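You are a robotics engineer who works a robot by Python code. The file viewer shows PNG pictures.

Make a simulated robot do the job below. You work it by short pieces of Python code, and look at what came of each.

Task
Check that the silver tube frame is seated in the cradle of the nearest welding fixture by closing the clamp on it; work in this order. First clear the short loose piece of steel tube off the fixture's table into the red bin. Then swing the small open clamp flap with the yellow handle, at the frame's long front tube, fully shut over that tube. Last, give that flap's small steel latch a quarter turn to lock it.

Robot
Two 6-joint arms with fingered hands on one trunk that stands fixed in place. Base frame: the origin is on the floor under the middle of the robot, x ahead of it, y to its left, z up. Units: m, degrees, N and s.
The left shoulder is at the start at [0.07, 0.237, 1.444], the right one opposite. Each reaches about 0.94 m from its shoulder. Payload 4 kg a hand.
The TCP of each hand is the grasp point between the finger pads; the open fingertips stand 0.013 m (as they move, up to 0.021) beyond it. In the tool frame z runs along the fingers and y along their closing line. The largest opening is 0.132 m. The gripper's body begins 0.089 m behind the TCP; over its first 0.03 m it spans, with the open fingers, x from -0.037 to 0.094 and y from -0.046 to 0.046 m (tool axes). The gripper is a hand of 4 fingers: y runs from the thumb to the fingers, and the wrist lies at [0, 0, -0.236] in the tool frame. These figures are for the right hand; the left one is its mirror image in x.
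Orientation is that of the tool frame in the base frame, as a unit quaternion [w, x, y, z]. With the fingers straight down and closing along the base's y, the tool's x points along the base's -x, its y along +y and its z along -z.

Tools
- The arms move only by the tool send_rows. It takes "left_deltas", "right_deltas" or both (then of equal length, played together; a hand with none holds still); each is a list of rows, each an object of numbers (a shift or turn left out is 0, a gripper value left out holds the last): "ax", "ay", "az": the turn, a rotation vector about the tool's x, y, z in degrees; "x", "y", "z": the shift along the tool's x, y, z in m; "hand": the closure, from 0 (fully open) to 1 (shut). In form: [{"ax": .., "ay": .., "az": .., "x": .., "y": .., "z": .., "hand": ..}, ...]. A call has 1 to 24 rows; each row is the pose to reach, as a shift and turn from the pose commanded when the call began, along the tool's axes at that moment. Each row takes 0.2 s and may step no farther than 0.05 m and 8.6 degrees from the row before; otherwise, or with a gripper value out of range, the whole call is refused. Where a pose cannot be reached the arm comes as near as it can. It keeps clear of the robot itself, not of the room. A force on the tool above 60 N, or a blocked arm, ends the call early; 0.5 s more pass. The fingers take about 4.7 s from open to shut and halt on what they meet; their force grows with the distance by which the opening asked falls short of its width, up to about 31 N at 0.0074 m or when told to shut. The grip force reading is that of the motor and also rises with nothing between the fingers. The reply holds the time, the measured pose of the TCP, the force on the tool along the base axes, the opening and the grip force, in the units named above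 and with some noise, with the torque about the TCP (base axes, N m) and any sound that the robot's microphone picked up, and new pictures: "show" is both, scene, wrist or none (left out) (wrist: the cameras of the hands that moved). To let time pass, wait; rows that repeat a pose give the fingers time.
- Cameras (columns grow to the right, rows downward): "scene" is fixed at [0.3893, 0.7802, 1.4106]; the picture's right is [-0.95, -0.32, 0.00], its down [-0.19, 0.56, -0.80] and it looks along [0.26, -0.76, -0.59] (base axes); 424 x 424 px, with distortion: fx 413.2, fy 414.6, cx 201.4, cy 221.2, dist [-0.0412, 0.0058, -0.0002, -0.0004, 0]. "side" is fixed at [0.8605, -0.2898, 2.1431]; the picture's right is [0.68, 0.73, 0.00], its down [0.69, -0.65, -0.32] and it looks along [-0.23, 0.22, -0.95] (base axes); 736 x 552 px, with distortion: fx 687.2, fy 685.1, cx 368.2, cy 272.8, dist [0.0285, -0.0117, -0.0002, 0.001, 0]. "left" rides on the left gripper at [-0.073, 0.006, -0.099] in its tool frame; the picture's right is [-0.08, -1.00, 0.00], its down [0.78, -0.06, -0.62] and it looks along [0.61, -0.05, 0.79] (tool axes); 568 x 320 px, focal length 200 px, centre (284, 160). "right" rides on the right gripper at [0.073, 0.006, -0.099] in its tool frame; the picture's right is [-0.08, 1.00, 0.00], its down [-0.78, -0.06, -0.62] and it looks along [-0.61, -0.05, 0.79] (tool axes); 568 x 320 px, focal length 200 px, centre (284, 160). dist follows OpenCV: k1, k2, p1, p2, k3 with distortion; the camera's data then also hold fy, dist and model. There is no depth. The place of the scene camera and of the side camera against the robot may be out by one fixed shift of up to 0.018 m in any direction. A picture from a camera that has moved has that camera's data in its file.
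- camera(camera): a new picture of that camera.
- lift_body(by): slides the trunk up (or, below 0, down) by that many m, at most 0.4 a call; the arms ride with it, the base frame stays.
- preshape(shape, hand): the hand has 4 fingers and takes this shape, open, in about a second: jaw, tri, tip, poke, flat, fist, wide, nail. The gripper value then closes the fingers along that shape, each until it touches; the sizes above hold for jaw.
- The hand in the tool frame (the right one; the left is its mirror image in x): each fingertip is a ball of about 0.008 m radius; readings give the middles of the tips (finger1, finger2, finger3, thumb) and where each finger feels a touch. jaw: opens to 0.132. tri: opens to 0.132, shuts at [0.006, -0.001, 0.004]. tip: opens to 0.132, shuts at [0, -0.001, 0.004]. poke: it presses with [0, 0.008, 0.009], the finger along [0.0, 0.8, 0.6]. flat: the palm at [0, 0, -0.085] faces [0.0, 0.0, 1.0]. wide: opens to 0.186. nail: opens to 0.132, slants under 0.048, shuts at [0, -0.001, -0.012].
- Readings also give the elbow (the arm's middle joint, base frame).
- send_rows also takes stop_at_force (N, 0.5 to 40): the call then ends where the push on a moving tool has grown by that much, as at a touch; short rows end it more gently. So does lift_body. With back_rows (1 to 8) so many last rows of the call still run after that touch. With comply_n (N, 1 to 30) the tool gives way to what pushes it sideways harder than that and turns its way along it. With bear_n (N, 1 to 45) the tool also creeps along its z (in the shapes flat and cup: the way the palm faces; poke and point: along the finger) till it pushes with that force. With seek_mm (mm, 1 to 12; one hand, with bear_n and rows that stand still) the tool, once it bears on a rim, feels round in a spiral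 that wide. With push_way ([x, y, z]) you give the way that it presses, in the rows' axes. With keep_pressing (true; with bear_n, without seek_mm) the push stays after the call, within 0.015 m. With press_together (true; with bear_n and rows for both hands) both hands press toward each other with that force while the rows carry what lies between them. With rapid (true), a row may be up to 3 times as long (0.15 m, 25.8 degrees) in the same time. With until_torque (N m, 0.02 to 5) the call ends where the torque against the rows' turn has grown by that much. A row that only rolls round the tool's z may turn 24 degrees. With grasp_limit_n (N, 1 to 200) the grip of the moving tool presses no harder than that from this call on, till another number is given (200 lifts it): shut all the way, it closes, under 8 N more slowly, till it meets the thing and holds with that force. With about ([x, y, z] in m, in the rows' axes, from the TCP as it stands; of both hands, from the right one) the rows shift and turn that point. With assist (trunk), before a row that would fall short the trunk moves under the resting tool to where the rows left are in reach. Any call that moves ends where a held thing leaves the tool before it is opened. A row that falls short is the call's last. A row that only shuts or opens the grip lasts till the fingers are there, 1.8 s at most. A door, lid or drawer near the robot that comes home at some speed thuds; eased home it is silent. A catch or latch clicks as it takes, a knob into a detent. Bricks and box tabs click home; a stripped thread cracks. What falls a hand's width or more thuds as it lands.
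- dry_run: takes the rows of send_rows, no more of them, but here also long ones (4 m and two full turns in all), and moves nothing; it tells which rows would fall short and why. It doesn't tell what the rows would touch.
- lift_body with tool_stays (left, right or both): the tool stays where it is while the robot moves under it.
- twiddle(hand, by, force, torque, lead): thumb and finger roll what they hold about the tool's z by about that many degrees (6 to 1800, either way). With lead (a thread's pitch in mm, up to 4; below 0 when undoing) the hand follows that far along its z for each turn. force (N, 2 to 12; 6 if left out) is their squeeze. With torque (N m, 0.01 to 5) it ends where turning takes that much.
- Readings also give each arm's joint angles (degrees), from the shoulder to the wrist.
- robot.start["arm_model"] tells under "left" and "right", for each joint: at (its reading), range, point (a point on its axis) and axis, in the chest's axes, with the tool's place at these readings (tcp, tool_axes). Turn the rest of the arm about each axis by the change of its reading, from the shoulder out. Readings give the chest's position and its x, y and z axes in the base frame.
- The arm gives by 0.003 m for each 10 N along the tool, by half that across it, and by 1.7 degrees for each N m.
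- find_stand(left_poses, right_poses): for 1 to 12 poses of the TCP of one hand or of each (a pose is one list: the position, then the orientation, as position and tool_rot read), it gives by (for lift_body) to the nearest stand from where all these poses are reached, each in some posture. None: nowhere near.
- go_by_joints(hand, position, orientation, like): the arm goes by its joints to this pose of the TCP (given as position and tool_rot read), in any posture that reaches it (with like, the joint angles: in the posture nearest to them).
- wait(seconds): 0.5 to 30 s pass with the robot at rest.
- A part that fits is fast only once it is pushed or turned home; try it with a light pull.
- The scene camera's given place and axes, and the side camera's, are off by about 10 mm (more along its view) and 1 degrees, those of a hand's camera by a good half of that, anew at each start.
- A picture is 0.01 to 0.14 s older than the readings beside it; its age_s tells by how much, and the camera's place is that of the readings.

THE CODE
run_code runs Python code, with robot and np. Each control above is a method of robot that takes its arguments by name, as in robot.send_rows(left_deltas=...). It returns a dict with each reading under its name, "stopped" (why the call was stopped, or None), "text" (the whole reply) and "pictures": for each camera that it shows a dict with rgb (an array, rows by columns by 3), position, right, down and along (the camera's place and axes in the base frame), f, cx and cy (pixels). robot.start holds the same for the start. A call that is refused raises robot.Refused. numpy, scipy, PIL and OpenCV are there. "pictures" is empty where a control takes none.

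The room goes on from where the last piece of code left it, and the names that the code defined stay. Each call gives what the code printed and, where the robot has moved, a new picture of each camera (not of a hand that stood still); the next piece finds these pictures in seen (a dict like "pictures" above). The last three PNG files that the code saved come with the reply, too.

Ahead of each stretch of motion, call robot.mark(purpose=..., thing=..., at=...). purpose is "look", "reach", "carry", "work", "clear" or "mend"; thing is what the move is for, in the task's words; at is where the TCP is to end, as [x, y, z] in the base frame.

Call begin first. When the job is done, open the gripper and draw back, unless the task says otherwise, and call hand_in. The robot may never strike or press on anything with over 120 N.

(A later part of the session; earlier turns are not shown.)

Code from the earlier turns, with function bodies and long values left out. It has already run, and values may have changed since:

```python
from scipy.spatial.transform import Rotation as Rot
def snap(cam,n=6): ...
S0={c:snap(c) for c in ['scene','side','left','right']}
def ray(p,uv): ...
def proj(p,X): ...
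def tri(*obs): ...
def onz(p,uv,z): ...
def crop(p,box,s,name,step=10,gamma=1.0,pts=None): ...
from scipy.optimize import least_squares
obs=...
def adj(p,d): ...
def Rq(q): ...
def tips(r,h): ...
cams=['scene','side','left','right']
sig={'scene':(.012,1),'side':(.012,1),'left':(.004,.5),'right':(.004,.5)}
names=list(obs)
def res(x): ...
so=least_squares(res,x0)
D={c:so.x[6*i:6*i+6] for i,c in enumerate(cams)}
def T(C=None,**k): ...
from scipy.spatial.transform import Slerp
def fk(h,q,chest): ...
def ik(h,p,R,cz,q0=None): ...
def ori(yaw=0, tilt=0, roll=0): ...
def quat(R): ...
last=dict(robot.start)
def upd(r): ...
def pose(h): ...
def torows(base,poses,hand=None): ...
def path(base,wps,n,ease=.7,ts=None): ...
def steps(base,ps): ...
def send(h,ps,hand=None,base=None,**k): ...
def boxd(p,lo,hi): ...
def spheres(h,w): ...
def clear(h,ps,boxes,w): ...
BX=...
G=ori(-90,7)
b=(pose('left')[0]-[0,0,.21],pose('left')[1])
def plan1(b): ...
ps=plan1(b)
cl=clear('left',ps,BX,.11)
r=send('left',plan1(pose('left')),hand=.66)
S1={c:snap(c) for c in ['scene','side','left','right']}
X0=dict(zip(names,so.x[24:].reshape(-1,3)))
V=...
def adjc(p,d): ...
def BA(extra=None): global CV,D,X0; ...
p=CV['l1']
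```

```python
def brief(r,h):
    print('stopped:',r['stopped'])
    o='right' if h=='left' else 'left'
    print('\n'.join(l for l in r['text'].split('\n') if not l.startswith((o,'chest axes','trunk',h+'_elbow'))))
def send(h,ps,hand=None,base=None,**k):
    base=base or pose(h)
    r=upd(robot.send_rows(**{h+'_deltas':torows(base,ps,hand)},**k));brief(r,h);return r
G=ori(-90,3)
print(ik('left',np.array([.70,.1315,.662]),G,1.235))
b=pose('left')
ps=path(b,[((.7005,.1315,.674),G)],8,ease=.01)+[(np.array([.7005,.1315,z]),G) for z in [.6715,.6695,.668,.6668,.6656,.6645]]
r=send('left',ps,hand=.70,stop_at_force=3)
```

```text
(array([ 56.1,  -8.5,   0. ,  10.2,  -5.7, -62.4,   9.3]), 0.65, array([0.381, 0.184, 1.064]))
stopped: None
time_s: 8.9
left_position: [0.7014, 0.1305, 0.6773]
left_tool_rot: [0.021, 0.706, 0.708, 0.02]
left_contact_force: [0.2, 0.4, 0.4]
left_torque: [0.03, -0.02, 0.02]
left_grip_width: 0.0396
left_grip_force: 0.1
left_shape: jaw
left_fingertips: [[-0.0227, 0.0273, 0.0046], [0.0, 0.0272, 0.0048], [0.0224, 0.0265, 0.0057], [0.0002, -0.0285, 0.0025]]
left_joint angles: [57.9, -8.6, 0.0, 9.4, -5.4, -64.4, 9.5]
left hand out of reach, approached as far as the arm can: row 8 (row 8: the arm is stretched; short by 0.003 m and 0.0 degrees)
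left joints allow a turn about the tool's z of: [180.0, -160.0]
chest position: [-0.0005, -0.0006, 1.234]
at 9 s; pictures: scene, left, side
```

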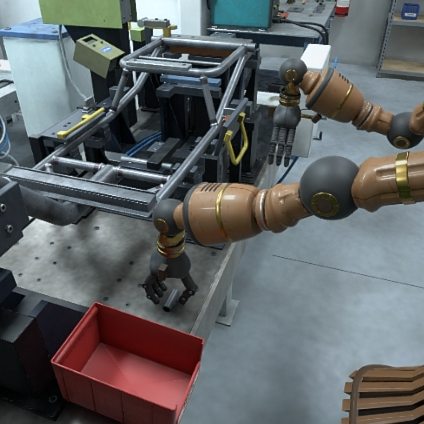

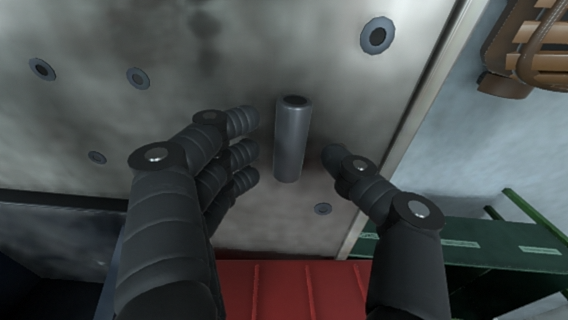

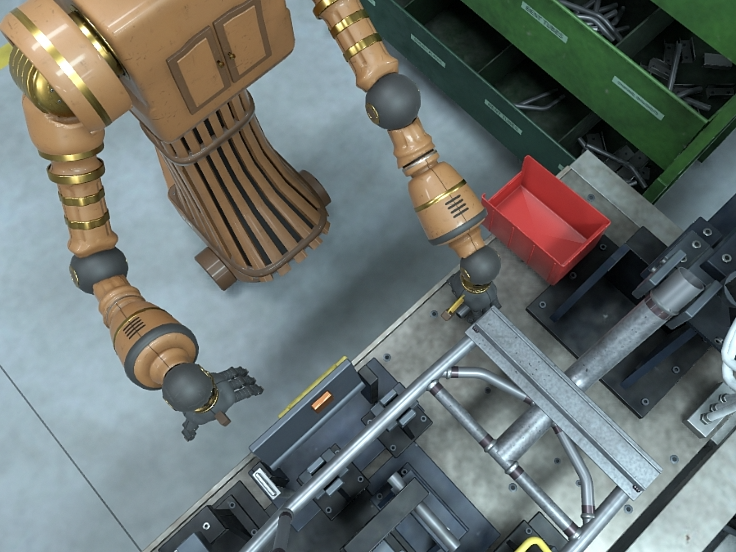

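```python
L2=snap('left');V['l2']=('left',L2);p=adjc(L2,D['left'])
crop(L2,(230,0,410,230),5,'a.png',gamma=.7,pts=proj(p,np.r_[[X0[k] for k in ['h1','h2','tubeA','tubeB']],tips(last,'left')]))
print(proj(p,[X0[k] for k in ['h1','h2','tubeA','tubeB']]))
```

```text
[[321.30555908 207.65941295]
 [374.31695502  35.01762716]
 [292.00309219  98.22082832]
 [285.09242315 171.65468979]]
at 9 s; pictures: a.png
```

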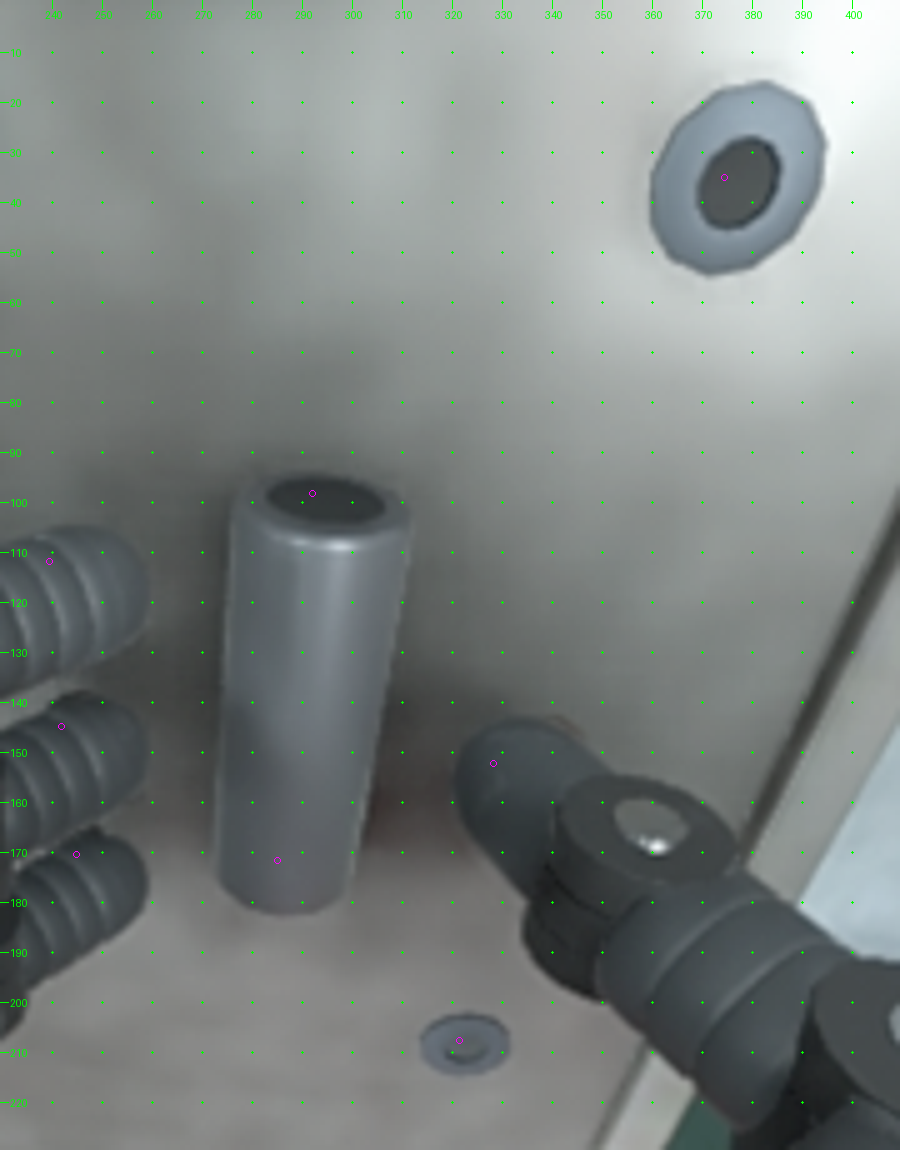

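```python
obs['h1']['l2']=(322.4,208.5);obs['h2']['l2']=(377,35.8);obs['tubeA']['l2']=(294.3,99.6);obs['tubeB']['l2']=(286.7,173.5)
BA()
zt=X0['h2'][2];by=(zt+.0135)-last['left_position'][2];print(zt,by)
r=upd(robot.lift_body(by=float(by),stop_at_force=3));brief(r,'left')
```

```text
cost 10.318241423885265
scene [-0.0006 -0.0075  0.0129] [ 0.45 -0.51 -0.11]
side [-0.0018  0.0041 -0.0012] [-0.42 -0.79 -0.01]
left [-0.0031  0.0011 -0.0039] [-0.09  0.14  0.35]
right [ 0.0039 -0.0004  0.0012] [-0.11  0.45  0.28]
h1 [0.6599 0.211  0.6537] [0.0017 0.0017 0.0031]
h2 [0.6592 0.0667 0.6537] [0.0015 0.0014 0.0031]
h3 [ 0.6592 -0.0781  0.6538] [0.0017 0.0017 0.0032]
pfl [ 0.6406 -0.0998  0.6583] [0.0017 0.0018 0.0032]
pfr [ 0.6404 -0.4555  0.6583] [0.003  0.0027 0.0033]
s1 [ 0.7388 -0.1131  0.6738] [0.0019 0.0022 0.0034]
s2 [ 0.8092 -0.1142  0.6736] [0.002  0.0021 0.0034]
s3 [ 0.8087 -0.2023  0.6737] [0.0023 0.0022 0.0035]
s4 [ 0.739  -0.2022  0.6737] [0.0021 0.0021 0.0034]
s5 [ 0.7384 -0.2938  0.674 ] [0.0024 0.0022 0.0034]
s6 [ 0.8087 -0.3817  0.6738] [0.0029 0.0026 0.0034]
tfl [ 0.6774 -0.1528  0.9069] [0.0017 0.0023 0.0033]
trl [ 0.7107 -0.1532  0.9057] [0.0017 0.0024 0.0033]
trr [ 0.711  -0.1714  0.9065] [0.0018 0.0024 0.0033]
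tfr [ 0.6771 -0.1715  0.906 ] [0.0017 0.0024 0.0033]
tubeA [0.6995 0.1014 0.6641] [0.0016 0.0015 0.0032]
tubeB [0.699  0.1604 0.664 ] [0.0016 0.0016 0.0032]
0.6537042476312386 -0.01009575236876148
stopped: None
time_s: 10.1
left_position: [0.6999, 0.1306, 0.6672]
left_tool_rot: [0.021, 0.706, 0.708, 0.02]
left_contact_force: [-0.1, 1.0, -0.1]
left_torque: [-0.05, 0.0, 0.0]
left_grip_width: 0.0396
left_grip_force: 0.2
left_shape: jaw
left_fingertips: [[-0.0227, 0.0273, 0.0046], [0.0, 0.0272, 0.0048], [0.0224, 0.0265, 0.0057], [0.0002, -0.0285, 0.0025]]
left_joint angles: [57.8, -8.6, 0.0, 9.3, -5.4, -64.3, 9.5]
chest position: [-0.0006, 0.0001, 1.2262]
at 10 s; pictures: scene, right, left, side
```

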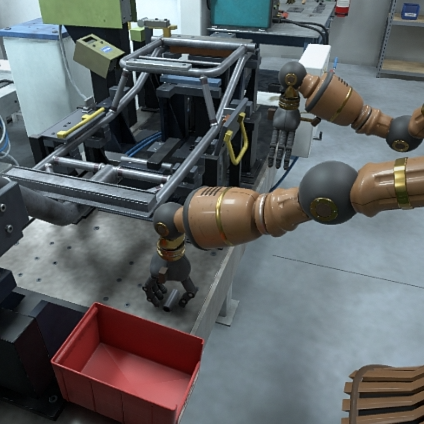

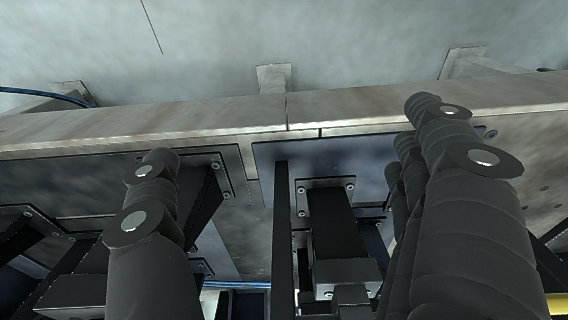

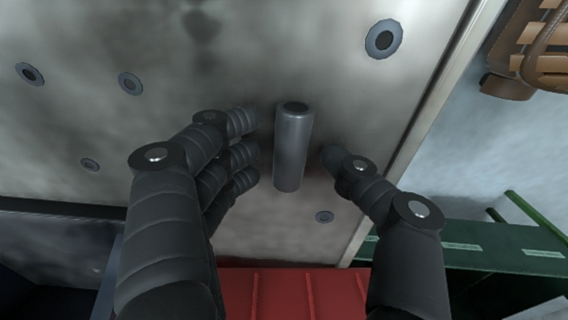

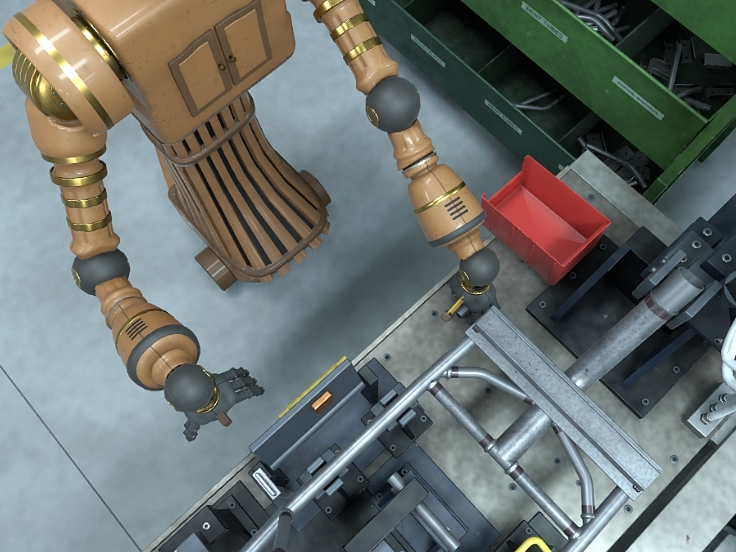

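```python
r=upd(robot.send_rows(left_deltas=[dict(hand=1.0)],grasp_limit_n=15));brief(r,'left')
```

```text
stopped: None
time_s: 12.8
left_position: [0.6976, 0.13, 0.6681]
left_tool_rot: [0.021, 0.707, 0.707, 0.02]
left_contact_force: [-0.2, -0.2, 0.8]
left_mean force: [-0.04, 0.15, 0.7]
left_torque: [0.06, 0.02, 0.0]
left_grip_width: 0.0184
left_grip_force: 14.7
left_shape: jaw
left_fingertips: [[-0.0229, 0.0157, 0.0046], [0.0007, 0.016, 0.0051], [0.0237, 0.0165, 0.0051], [-0.0002, -0.0184, 0.0026]]
left_touch: [[-0.023, 0.0097, 0.0052], [0.0004, 0.0098, 0.0061], [0.0228, 0.0103, 0.0057], [-0.0003, -0.0119, 0.0054]]
left_joint angles: [57.3, -8.6, 0.0, 10.3, -5.4, -64.9, 9.4]
left joints allow a turn about the tool's z of: [180.0, -160.0]
chest position: [-0.0017, 0.0009, 1.2251]
at 13 s; pictures: scene, left, side
```

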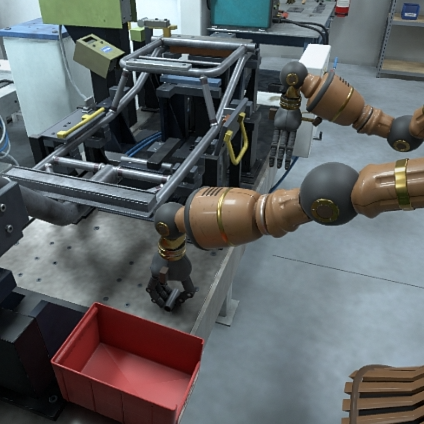

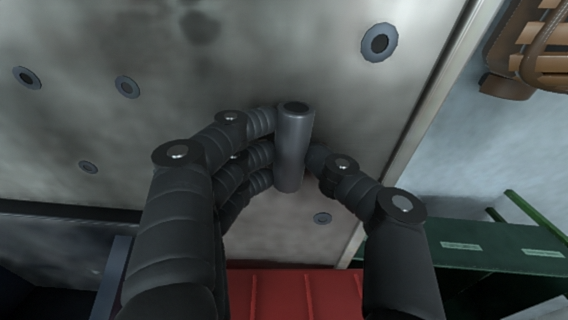

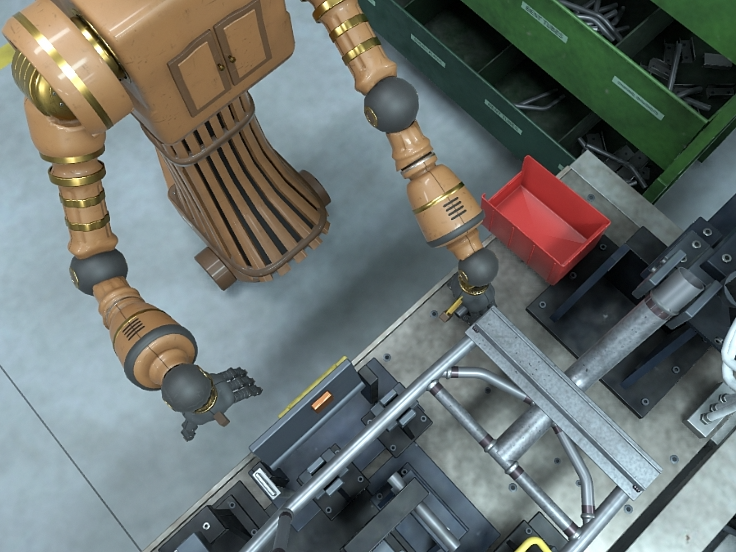

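```python
def intool(p,uv,h,x):
    o,v=ray(p,uv);P,R=pose(h);o=R.inv().apply(o-P);v=R.inv().apply(v);return (o+v*(x-o[0])/v[0]).round(4)
p=seen['left']
for n,uv,x in [('f pip',(173,153),-.034),('f pip out',(152,157),-.033),('f dip',(230,117),-.032),('t ip',(402,203),-.012),('t out',(427,207),-.011),('t dip',(342,163),-.01)]: print(n,intool(p,uv,'left',x))
crop(S1['side'],(470,145,620,295),7,'a.png',gamma=.8)
print('rear right',T(CV,scene=(95.5,302),side=(562.5,265.5)))
print('rear left',T(CV,scene=(50.5,361),side=(610,221.5)))
print('front right',T(CV,scene=(203,339),left=(206,117),side=(482,196)))
print('front left',T(CV,scene=(174,409),side=(527,156)))
print('floor rear left',onz(CV['side'],(586,242.5),.67),'floor rear right',onz(CV['scene'],(100,341.5),.67),'floor front left',T(CV,left=(161,85.5),side=(521,183)))
```

```text
f pip [-0.034   0.0392 -0.0472]
f pip out [-0.033   0.0452 -0.0486]
f dip [-0.032   0.0282 -0.0163]
t ip [-0.012  -0.0467 -0.0436]
t out [-0.011  -0.0577 -0.0442]
t dip [-0.01   -0.0281 -0.0164]
rear right (array([0.7859, 0.298 , 0.7942]), [0.0001, 0.0001])
rear left (array([0.788 , 0.4442, 0.793 ]), [0.001, 0.001])
front right (array([0.558 , 0.2985, 0.7756]), [0.0002, 0.0009, 0.001])
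front left (array([0.5579, 0.4423, 0.7701]), [0.0001, 0.0001])
floor rear left [0.7776 0.4323 0.67  ] floor rear right [0.7952 0.3015 0.67  ] floor front left (array([0.5711, 0.441 , 0.654 ]), [0.0011, 0.0011])
at 13 s; pictures: a.png
```

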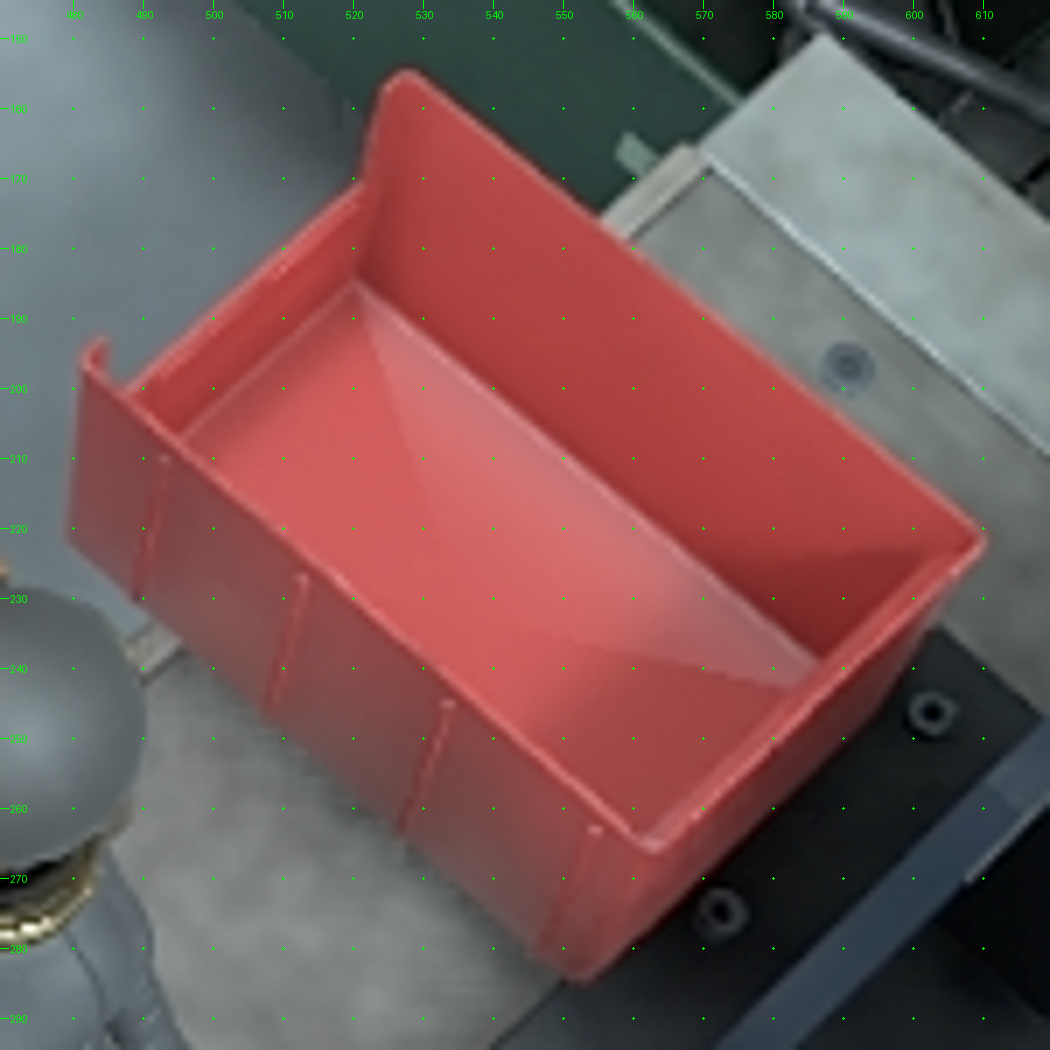

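```python
def spheres(h,w):
    s=-1 if h=='left' else 1;y=w/2+.008
    L=[((s*.078,.006,-.104),.02),((0,0,-.236),.042),((0,0,-.18),.036),((0,0,-.12),.05),((-s*.045,0,-.14),.02),((-s*.08,0,-.215),.02)]
    for x in(-.023,0,.023): L+=[((x,y,.005),.009),((x,y+.011,-.016),.01),((x,.033+w*.3,-.047),.012)]
    return L+[((0,-y,.005),.009),((0,-y-.011,-.016),.01),((0,-.041-w*.3,-.044),.012)]
BX.update(binR=((.555,.295,.645),(.79,.301,.795)),binL=((.555,.441,.645),(.79,.447,.795)),binB=((.778,.3,.645),(.8,.45,.795)),bar=((.752,.02,.865),(1.2,.106,.92)))
B=ori(0,5.5);b=pose('left')
ps=path(b,[((.683,.14,.72),ori(-84,4)),((.66,.215,.815),ori(-55,5)),((.655,.30,.838),ori(-25,5.5)),((.653,.375,.812),B)],18,ease=.8)
cl=clear('left',ps,BX,.02);print(steps(b,ps),cl)
iks=[ik('left',p,R,1.225)[:2] for p,R in ps[2::3]+[(np.array([.665,.375,.68]),B)]];print(iks)
assert min(cl.values())>.012 and max(i[1] for i in iks)<.05
robot.mark(purpose='carry',thing='short loose piece of steel tube into the red bin',at=[.665,.375,.683])
r=send('left',ps)
```

```text
(np.float64(0.0331), np.float64(6.93)) {'bar': np.float64(0.032), 'ftube': np.float64(0.043), 'binR': np.float64(0.023), 'binL': np.float64(0.038), 'binB': np.float64(0.093), 'post': np.float64(0.188)}
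[(array([ 43.4,  -9.2,   0. ,  43. ,  -7.1, -83. ,  10.8]), 0.0), (array([ 37.5,  -6.8,   0. ,  66.5,  -5.7, -99.6,  24.1]), 0.0), (array([  36.8,   -0.3,    0. ,   75.6,   -0.2, -107.3,   42.2]), 0.0), (array([  37.1,    7.1,    0. ,   77.2,    6.3, -108.9,   61.2]), 0.0), (array([  36.7,   13.7,    0. ,   74.2,   12.2, -105.8,   78.4]), 0.0), (array([  36.4,   16.2,    0. ,   71.6,   14.2, -103.2,   84.8]), 0.0), (array([ 37.8,  13.1,   0. ,  47.5,  11.1, -80.7,  81.1]), 0.0)]
stopped: None
time_s: 17.0
left_position: [0.6555, 0.3751, 0.8115]
left_tool_rot: [0.044, 0.002, 0.999, 0.001]
left_contact_force: [0.4, -0.4, -0.4]
left_torque: [-0.01, 0.0, -0.01]
left_grip_width: 0.0184
left_grip_force: 14.9
left_shape: jaw
left_fingertips: [[-0.0229, 0.0157, 0.0046], [0.0007, 0.016, 0.0051], [0.0237, 0.0165, 0.0051], [-0.0002, -0.0184, 0.0026]]
left_touch: [[-0.0231, 0.0098, 0.0066], [-0.0007, 0.0097, 0.0059], [0.0231, 0.0104, 0.006], [0.0, -0.0109, 0.0048]]
left_joint angles: [37.2, 16.1, 0.0, 70.6, 13.8, -103.3, 84.4]
left joints allow a turn about the tool's z of: [250.0, -80.0]
chest position: [0.0001, -0.0005, 1.2237]
at 17 s; pictures: scene, left, side
```

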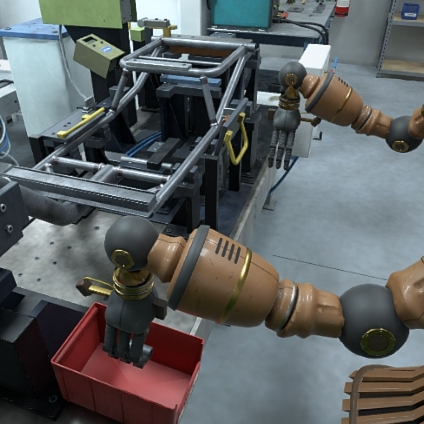

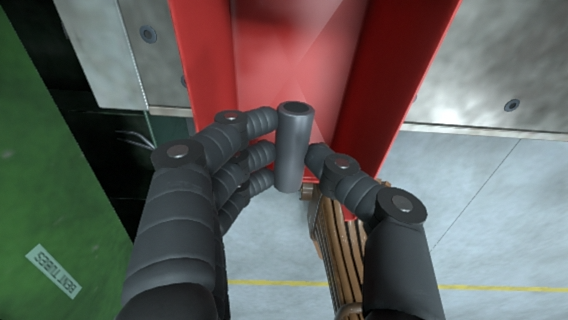

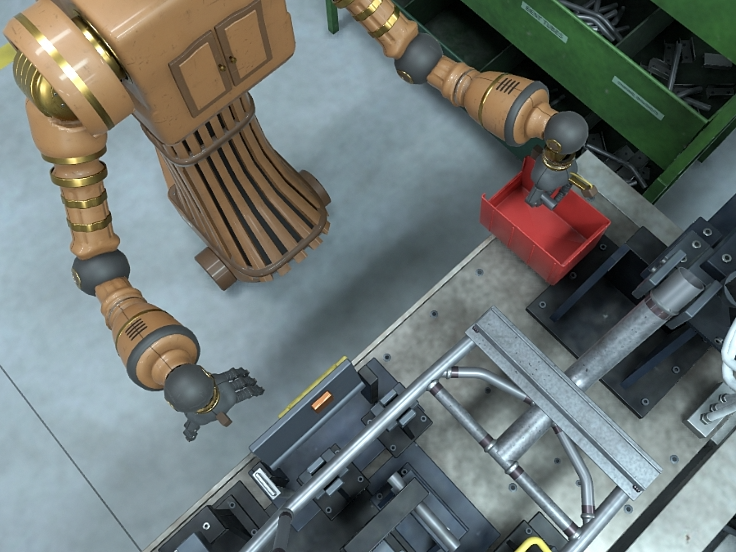

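```python
p=adjc(seen['left'],D['left'])
a=[onz(p,uv,z) for uv,z in [((458,2),.789),((378,172),.779),((169,2),.788),((192,110),.782)]];print(a)
yc=np.mean([q[1] for q in a]);print(yc);assert abs(yc-.371)<.004
b=pose('left')
r=send('left',path(b,[((.663,.375,.697),B)],7,ease=.9))
assert not r['stopped'] and np.linalg.norm(r['left_contact_force'])<3
r=send('left',[(np.array([.6645,.375,z]),B) for z in [.693,.690,.688,.686,.6845,.683,.6815,.680,.6785,.677]],stop_at_force=2)
```

```text
[array([0.7395, 0.2942, 0.789 ]), array([0.6222, 0.2932, 0.779 ]), array([0.7288, 0.4437, 0.788 ]), array([0.6692, 0.4447, 0.782 ])]
0.36895
stopped: None
time_s: 18.8
left_position: [0.664, 0.3765, 0.6963]
left_tool_rot: [0.052, -0.003, 0.999, -0.001]
left_contact_force: [-0.5, 0.0, -0.5]
left_torque: [-0.04, 0.0, -0.01]
left_grip_width: 0.0184
left_grip_force: 14.1
left_shape: jaw
left_fingertips: [[-0.0229, 0.0157, 0.0046], [0.0007, 0.016, 0.0051], [0.0237, 0.0165, 0.0051], [-0.0002, -0.0184, 0.0026]]
left_touch: [[-0.0229, 0.0104, 0.0066], [0.0002, 0.0095, 0.0057], [0.0231, 0.0102, 0.0059], [-0.0003, -0.0109, 0.0052]]
left_joint angles: [36.3, 13.7, 0.0, 53.4, 11.9, -84.6, 82.1]
left joints allow a turn about the tool's z of: [250.0, -90.0]
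chest position: [0.0002, -0.0006, 1.2237]
stopped: None
time_s: 21.1
left_position: [0.6637, 0.3754, 0.6801]
left_tool_rot: [0.045, 0.001, 0.999, 0.002]
left_contact_force: [-0.8, 0.5, 0.2]
left_torque: [-0.02, 0.05, 0.03]
left_grip_width: 0.0184
left_grip_force: 15.2
left_shape: jaw
left_fingertips: [[-0.0229, 0.0157, 0.0046], [0.0007, 0.016, 0.0051], [0.0237, 0.0165, 0.0051], [-0.0002, -0.0184, 0.0026]]
left_touch: [[-0.0229, 0.0101, 0.006], [-0.0002, 0.0098, 0.0055], [0.0233, 0.0106, 0.0062], [0.0003, -0.0114, 0.0049]]
left_joint angles: [37.5, 12.9, 0.0, 48.3, 10.8, -81.3, 81.1]
left joints allow a turn about the tool's z of: [250.0, -90.0]
chest position: [-0.0, -0.0005, 1.2237]
at 21 s; pictures: scene, left, side
```

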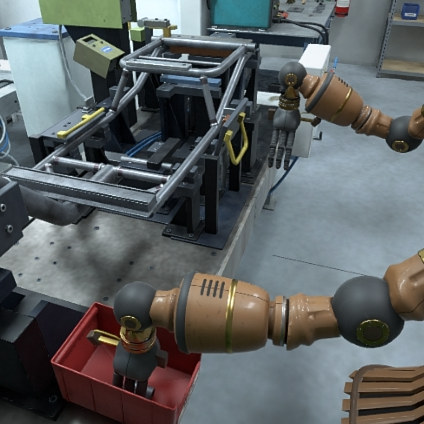

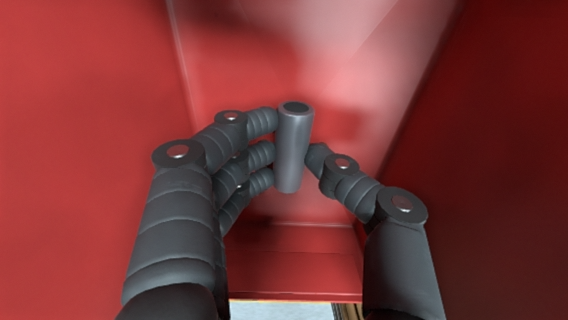

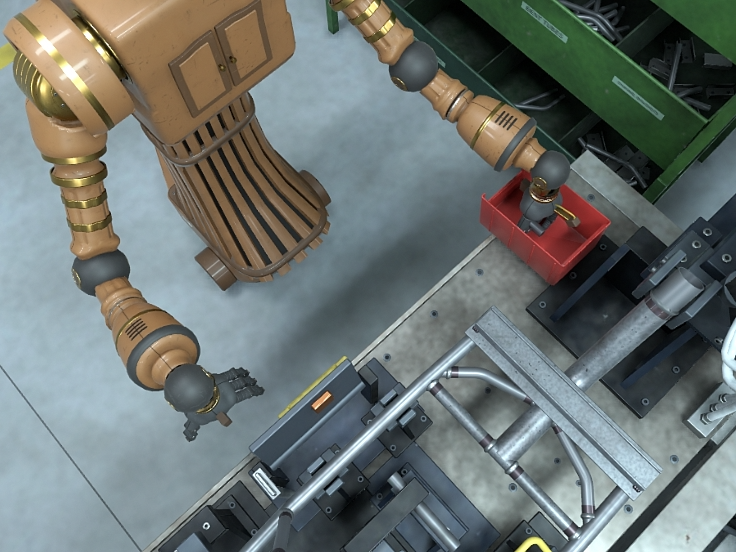

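```python
robot.mark(purpose='clear',thing='short piece of steel tube in the red bin',at=[.664,.375,.81])
r=upd(robot.send_rows(left_deltas=[dict(hand=.76)]));brief(r,'left')
assert r['left_grip_width']>.028 and np.linalg.norm(r['left_contact_force'])<3
r=upd(robot.lift_body(by=.13));print(r['text'])
```

```text
stopped: None
time_s: 22.3
left_position: [0.6638, 0.3749, 0.6798]
left_tool_rot: [0.046, 0.002, 0.999, 0.002]
left_contact_force: [0.4, 0.0, -0.6]
left_mean force: [-0.16, 0.44, 0.18]
left_torque: [-0.03, 0.01, -0.01]
left_grip_width: 0.0312
left_grip_force: 0.0
left_shape: jaw
left_fingertips: [[-0.023, 0.0226, 0.0055], [-0.0009, 0.0238, 0.005], [0.0228, 0.0245, 0.0045], [0.0, -0.0249, 0.0026]]
left_joint angles: [37.5, 12.9, 0.0, 48.2, 10.8, -81.3, 81.1]
left joints allow a turn about the tool's z of: [250.0, -90.0]
chest position: [-0.0, -0.0006, 1.2237]
time_s: 24.4
left_position: [0.6648, 0.3748, 0.8079]
left_tool_rot: [0.045, 0.001, 0.999, 0.002]
left_contact_force: [0.6, -0.2, -0.3]
left_torque: [0.02, -0.03, -0.01]
left_grip_width: 0.0317
left_grip_force: 0.1
left_shape: jaw
left_fingertips: [[-0.0234, 0.0236, 0.0044], [-0.0009, 0.0238, 0.005], [0.0228, 0.0245, 0.0045], [0.0, -0.0249, 0.0026]]
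left_joint angles: [37.5, 12.9, 0.0, 48.1, 10.8, -81.2, 81.1]
left_elbow: [0.3049, 0.3161, 1.0973]
right_position: [0.543, -0.4024, 0.9539]
right_tool_rot: [0.002, 0.001, 1.0, 0.001]
right_contact_force: [0.1, 0.4, -0.5]
right_torque: [-0.02, -0.02, 0.03]
right_grip_width: 0.1321
right_grip_force: 0.2
right_shape: jaw
right_fingertips: [[0.0229, 0.0735, 0.0053], [0.0001, 0.0741, 0.0049], [-0.0236, 0.0732, 0.005], [-0.0007, -0.0752, 0.0045]]
right_joint angles: [22.4, 26.8, 0.0, 93.4, 27.6, -115.1, -88.2]
right_elbow: [0.219, -0.3976, 1.0689]
trunk travel left (down, up): [-0.837, 0.103]
chest position: [0.0007, 0.0005, 1.3539]
chest axes: [[1.0, 0.0, -0.0006], [0.0, 1.0, 0.0], [0.0006, 0.0, 1.0]]
at 24 s; pictures: scene, right, left, side
```

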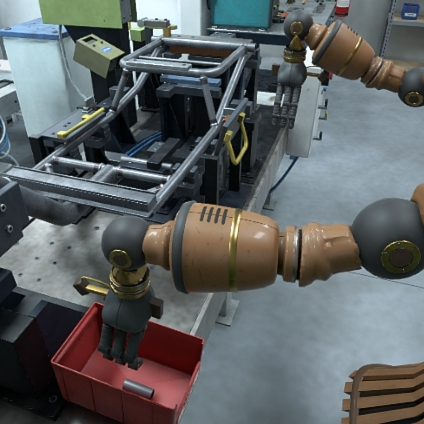

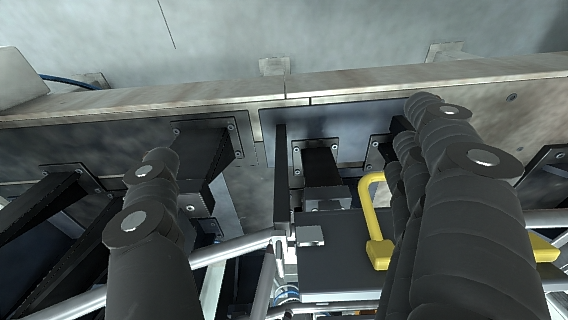

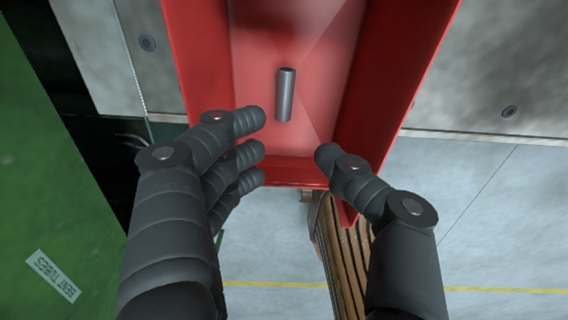

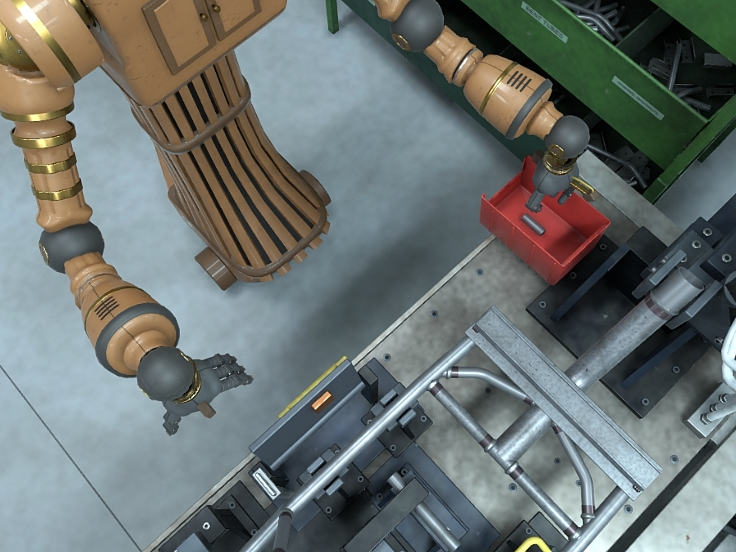

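```python
R2=snap('right',8);V['r2']=('right',R2);p=adjc(R2,D['right'])
ks=['h2','pfr','s4','s5','s6','s3'];print(dict(zip(ks,proj(p,[X0[k] for k in ks]).round(1).tolist())))
crop(R2,(250,95,410,200),7,'a.png',gamma=.6,pts=proj(p,[X0[k] for k in ks]))
crop(R2,(255,195,405,320),7.5,'b.png',gamma=.7)
crop(S1['scene'],(20,85,130,160),10,'c.png',gamma=.7)
```

```text
{'h2': [511.7, 96.4], 'pfr': [258.1, 108.1], 's4': [374.6, 143.2], 's5': [334.1, 145.8], 's6': [296.9, 171.1], 's3': [368.8, 166.4]}
at 24 s; pictures: a.png, b.png, c.png
```

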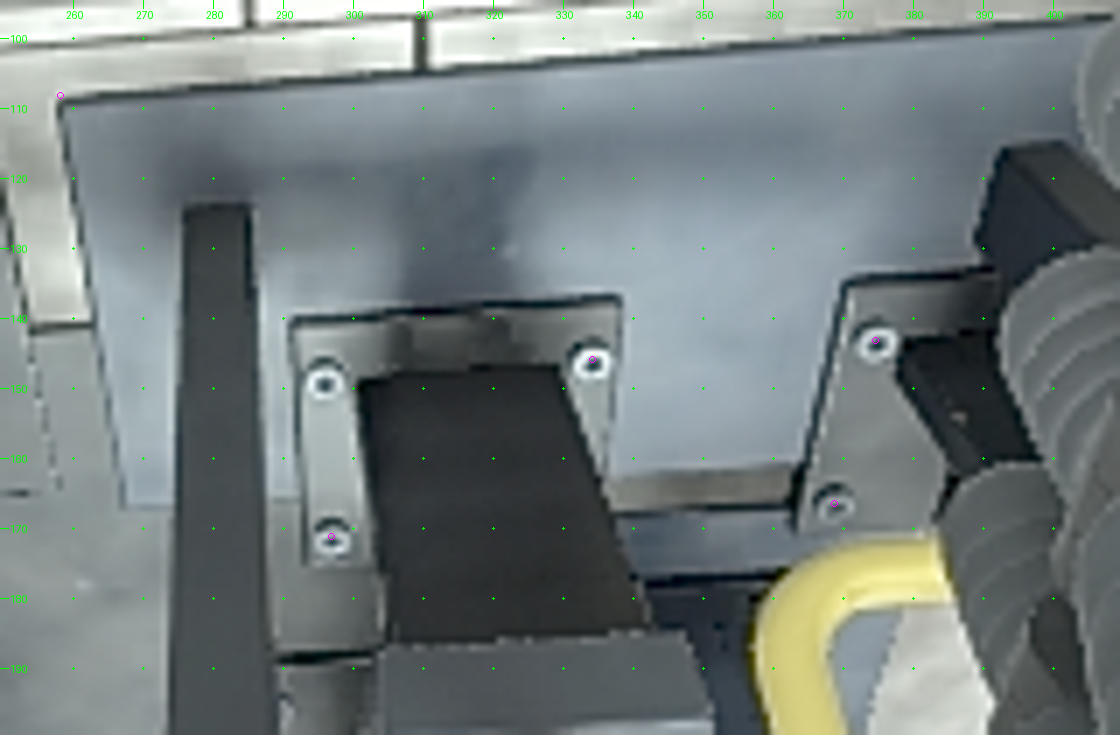

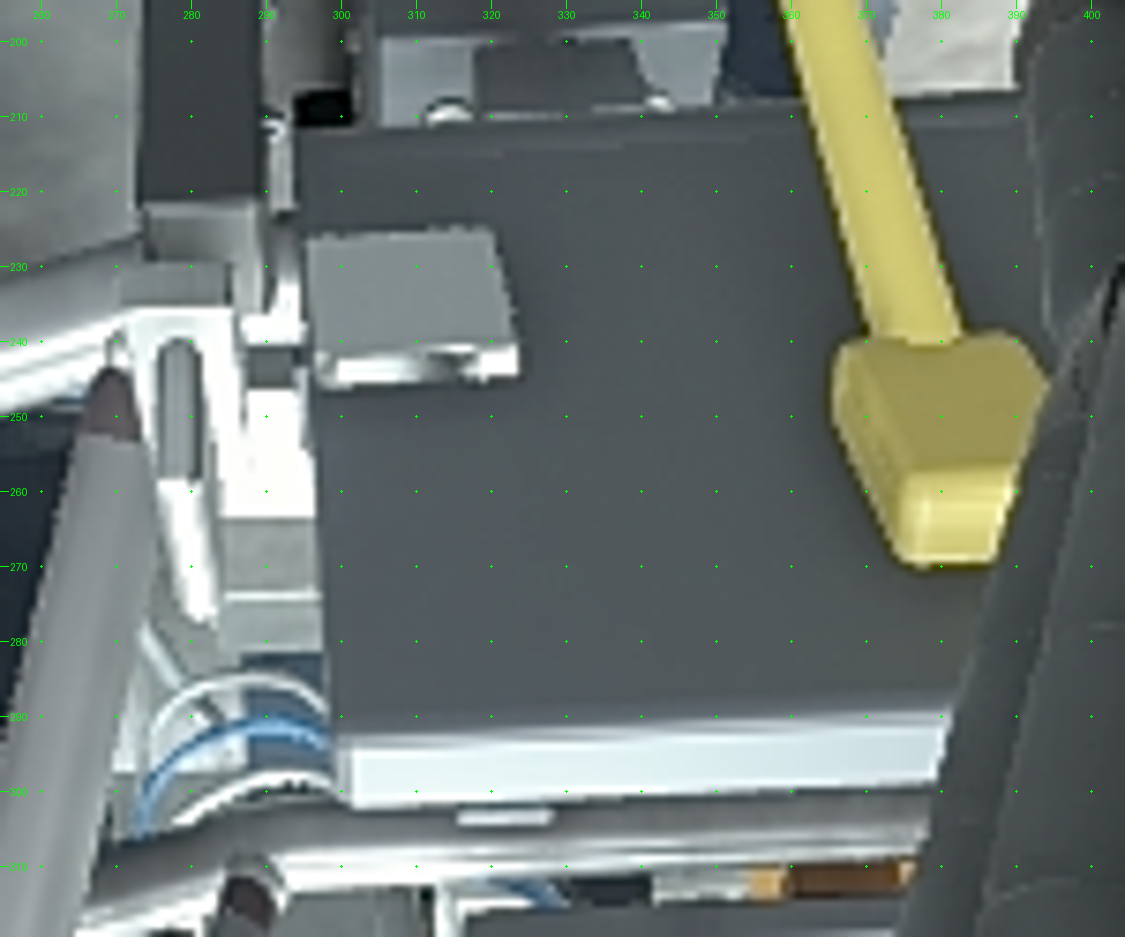

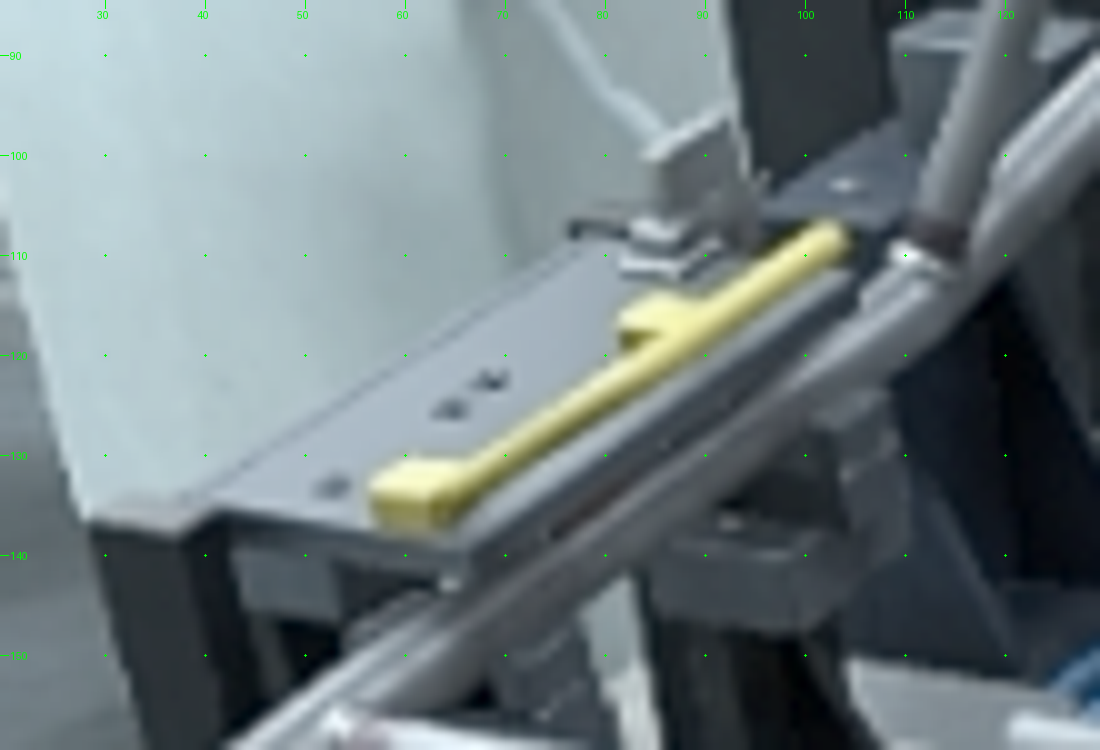

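```python
for k,uv in dict(pfr=(258,109),s4=(374.5,143.6),s5=(334,146.3),s6=(296.8,171.5),s3=(368.6,166.7)).items(): obs[k]['r2']=uv
obs['lfr']=dict(side=(252,474.3),right=(272.8,181.8),r2=(270.5,235.8))
obs['lfl']=dict(side=(259.3,467.3),right=(284,181),r2=(285.2,235.2))
obs['lrl']=dict(side=(280.5,492),right=(286.3,204))
obs['finF']=dict(side=(255.8,473),right=(279.5,196),r2=(278.7,258.3))
obs['finR']=dict(side=(274.3,494.8),right=(281.3,215.3),r2=(281.3,277),scene=(223,107.7))
obs['rfr']=dict(side=(251,468),right=(275.5,171.5),r2=(272.8,221.6))
obs['rfl']=dict(side=(259.5,461),right=(287,171),r2=(288.7,221))
obs['ftr']=dict(side=(252,451.5),right=(294.5,212.5),r2=(300.3,302.3),scene=(244,96.5))
obs['pad1']=dict(right=(310.3,171),r2=(320,225))
obs['pad2']=dict(right=(312,178.8),r2=(323.3,240.5))
ex=lambda X,C:[(X['tubeA'][2]-.661)/.0015]
BA(ex)
def liney(*ob):
    # a line along y from one pixel on it per view
    A=[];b=[]
    for v,uv in ob:
        o,d=ray(CV[v],uv);n=np.array([d[2],-d[0]]);n/=np.linalg.norm(n);A.append(n);b.append(n@o[[0,2]])
    A=np.array(A);x=np.linalg.lstsq(A,np.array(b),rcond=None)[0];return x.round(4),(A@x-b).round(4)
print('bar',liney(('right',(370,133.9)),('r2',(379,176.2)),('left',(535,123.5)),('scene',(240.5,155))))
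print('hinge',liney(('side',(300,442.7)),('r2',(292,216.5)),('left',(562,84.5))))
print('flap lower edge',liney(('right',(330,164.5)),('r2',(330,210.3))))
print('strut bottom',T(CV,side=(285,513),right=(272,198),scene=(213,124)),'top',T(CV,right=(256,283),scene=(202.5,76.5)))
print('front tube',liney(('side',(360,444)),('scene',(195,150))))
```

```text
cost 15.11349602999383
scene [-0.0002 -0.0046  0.013 ] [ 0.51 -0.55 -0.02]
side [-0.0031  0.0026 -0.0003] [-0.5  -0.73  0.02]
left [-0.0035 -0.0001 -0.0023] [-0.02  0.16  0.41]
right [ 0.0034 -0.001   0.0031] [0.03 0.45 0.33]
h1 [0.6605 0.2111 0.6514] [0.0016 0.0017 0.0016]
h2 [0.6596 0.0666 0.6514] [0.0014 0.0014 0.0017]
h3 [ 0.6596 -0.0782  0.6514] [0.0017 0.0017 0.0017]
pfl [ 0.641  -0.0999  0.656 ] [0.0017 0.0017 0.0018]
pfr [ 0.6406 -0.456   0.6561] [0.003  0.0023 0.0019]
s1 [ 0.7392 -0.1134  0.6713] [0.0019 0.0021 0.002 ]
s2 [ 0.8097 -0.1145  0.6712] [0.002  0.0021 0.0021]
s3 [ 0.809  -0.2028  0.6712] [0.0022 0.0021 0.0021]
s4 [ 0.7394 -0.2025  0.6713] [0.002  0.0019 0.002 ]
s5 [ 0.7387 -0.2943  0.6716] [0.0024 0.0021 0.0021]
s6 [ 0.8089 -0.3823  0.6713] [0.0028 0.0024 0.0021]
tfl [ 0.6773 -0.1529  0.9048] [0.0016 0.0019 0.0019]
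trl [ 0.7107 -0.1534  0.9036] [0.0016 0.002  0.0019]
trr [ 0.711  -0.1715  0.9044] [0.0017 0.002  0.0019]
tfr [ 0.677  -0.1716  0.9039] [0.0017 0.002  0.002 ]
tubeA [0.7001 0.1015 0.6616] [0.0015 0.0015 0.0014]
tubeB [0.6995 0.1606 0.6615] [0.0015 0.0016 0.0014]
lfr [ 0.6871 -0.4248  0.9186] [0.0027 0.0024 0.0022]
lfl [ 0.6868 -0.4075  0.919 ] [0.0027 0.0023 0.0022]
lrl [ 0.7422 -0.4078  0.9187] [0.0027 0.0024 0.0024]
finF [ 0.6933 -0.4154  0.9427] [0.0027 0.0024 0.0022]
finR [ 0.7406 -0.4163  0.9431] [0.0027 0.0024 0.0021]
rfr [ 0.6762 -0.4206  0.9069] [0.0027 0.0024 0.0022]
rfl [ 0.6772 -0.4021  0.9065] [0.0026 0.0023 0.0022]
ftr [ 0.67   -0.3944  0.9915] [0.0026 0.0024 0.0021]
pad1 [ 0.6689 -0.367   0.9197] [0.0037 0.0023 0.0031]
pad2 [ 0.6649 -0.367   0.9404] [0.0034 0.0023 0.0027]
bar (array([0.6366, 0.8806]), array([ 0.0001,  0.0005,  0.0003, -0.0008]))
hinge (array([0.6968, 0.8864]), array([ 0.0023, -0.0002, -0.0022]))
flap lower edge (array([0.6862, 0.8876]), array([ 0., -0.]))
strut bottom (array([ 0.7728, -0.4324,  0.8777]), [0.0052, 0.0054, 0.0041]) top (array([ 0.8232, -0.4654,  1.013 ]), [0.0025, 0.0025])
front tube (array([0.7724, 0.8717]), array([0., 0.]))
at 24 s; pictures: none, as the robot has not moved
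```

```python
H0=ori(-90,72);bar=np.array([.6366,-.257,.8806])
b=pose('right');pre=bar-H0.apply([0,0,.05])
ps=path(b,[((.555,-.30,.915),Slerp([0,1],Rot.concatenate([b[1],H0]))(.68)),(pre,H0)],19)
print(steps(b,ps));q=last['right_joint angles']
for p_,R_ in ps[::2]+[(bar,H0)]:
    q,e,el=ik('right',p_,R_,1.354,q);print(q,e,el)
BX.update(flap=((.645,-.40,.87),(.70,-.175,.995)),handle=((.63,-.325,.872),(.66,-.19,.97)),table=((.62,-1,.55),(1.5,.55,.655)))
print(clear('right',ps,{k:BX[k] for k in['flap','handle','table','post']},.1))
bl=pose('left');pl=path(bl,[((.63,.376,.838),bl[1]),((.52,.38,.85),bl[1])],19)
print(robot.dry_run(right_deltas=torows(b,ps,.68),left_deltas=torows(bl,pl))['text'])
```

```text
(np.float64(0.0123), np.float64(7.26))
[  21.9   26.9    0.    93.5   28.5 -114.2  -86.9] 0.0 [ 0.218 -0.399  1.07 ]
[  18.8   29.     0.    96.4   34.6 -109.1  -78.7] 0.0 [ 0.2   -0.411  1.068]
[ 12.4  32.5   0.  101.3  42.6 -97.8 -65.6] 0.0 [ 0.165 -0.429  1.066]
[  4.9  35.1   0.  106.1  46.7 -83.4 -53. ] 0.0 [ 0.126 -0.443  1.065]
[ -2.4  35.1   0.  109.9  45.6 -68.7 -41.8] 0.0 [ 0.089 -0.443  1.06 ]
[ -8.3  31.4   0.  112.1  39.5 -55.2 -31.5] 0.0 [ 0.056 -0.423  1.047]
[-12.5  23.9   0.  112.3  30.1 -43.  -22.3] 0.0 [ 0.029 -0.382  1.028]
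[-13.6  14.    0.  109.1  19.  -31.2 -13.6] 0.0 [ 0.018 -0.323  1.009]
[-13.    6.5   0.  104.9   7.8 -22.   -3.8] 0.0 [ 0.02  -0.277  1.   ]
[-12.5   3.7   0.  102.9   1.1 -18.4   2.6] 0.0 [ 0.023 -0.26   0.998]
[ -4.7   3.1   0.   93.    2.6 -16.3   0.6] 0.0 [ 0.071 -0.256  0.995]
{'flap': np.float64(0.024), 'handle': np.float64(0.009), 'table': np.float64(0.181), 'post': np.float64(0.091)}
every row is in reach
left fingertips at the last pose, as now bent (base frame): [[0.542, 0.404, 0.848], [0.519, 0.404, 0.846], [0.496, 0.404, 0.844], [0.519, 0.355, 0.847]]
right fingertips at the last pose, as now bent (base frame): [[0.616, -0.234, 0.967], [0.616, -0.257, 0.967], [0.616, -0.28, 0.967], [0.569, -0.257, 0.826]]
at 24 s; pictures: scene, side
```

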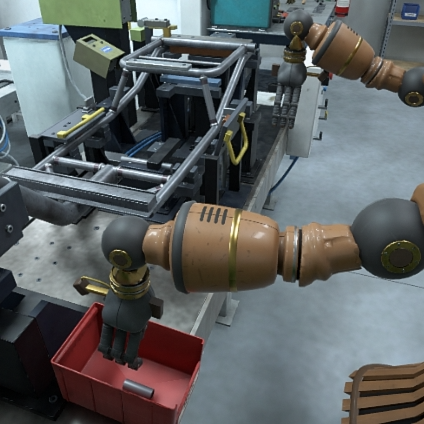

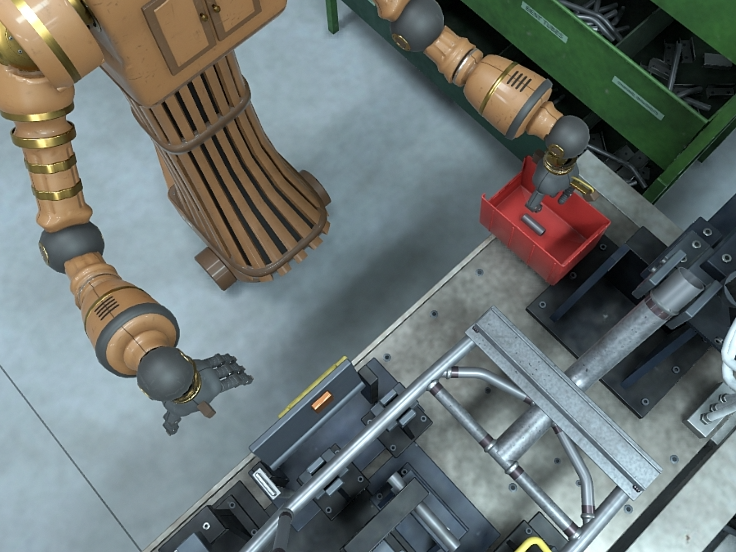

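```python
robot.mark(purpose='reach',thing='yellow handle of the clamp flap',at=[.637,-.257,.881])
r=upd(robot.send_rows(right_deltas=torows(b,ps,.73),left_deltas=torows(bl,pl)));print(r['text'])
```

```text
time_s: 28.6
left_position: [0.5195, 0.3794, 0.8513]
left_tool_rot: [0.046, 0.001, 0.999, 0.002]
left_contact_force: [-0.2, -0.2, 0.4]
left_torque: [-0.02, -0.01, -0.01]
left_grip_width: 0.0317
left_grip_force: 0.0
left_shape: jaw
left_fingertips: [[-0.0234, 0.0236, 0.0044], [-0.0009, 0.0238, 0.005], [0.0228, 0.0245, 0.0045], [0.0, -0.0249, 0.0026]]
left_joint angles: [9.9, 22.8, 0.0, 94.1, 22.8, -98.3, 91.3]
left_elbow: [0.1597, 0.3762, 1.0346]
right_position: [0.5881, -0.2567, 0.8984]
right_tool_rot: [0.415, 0.571, 0.574, 0.414]
right_contact_force: [-0.1, -0.3, 0.2]
right_torque: [0.03, -0.04, 0.02]
right_grip_width: 0.0363
right_grip_force: 0.0
right_shape: jaw
right_fingertips: [[0.0228, 0.0264, 0.0053], [0.0001, 0.0259, 0.0054], [-0.023, 0.0257, 0.005], [0.0008, -0.0277, 0.0029]]
right_joint angles: [-12.8, 3.8, 0.0, 103.7, 1.3, -18.9, 2.3]
right_elbow: [0.0207, -0.261, 0.9953]
left joints allow a turn about the tool's z of: [260.0, -80.0]
right joints allow a turn about the tool's z of: [170.0, -170.0]
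trunk travel left (down, up): [-0.837, 0.103]
chest position: [0.0002, 0.0007, 1.354]
chest axes: [[1.0, 0.0, -0.0002], [0.0, 1.0, -0.0001], [0.0002, 0.0001, 1.0]]
at 29 s; pictures: scene, right, left, side
```

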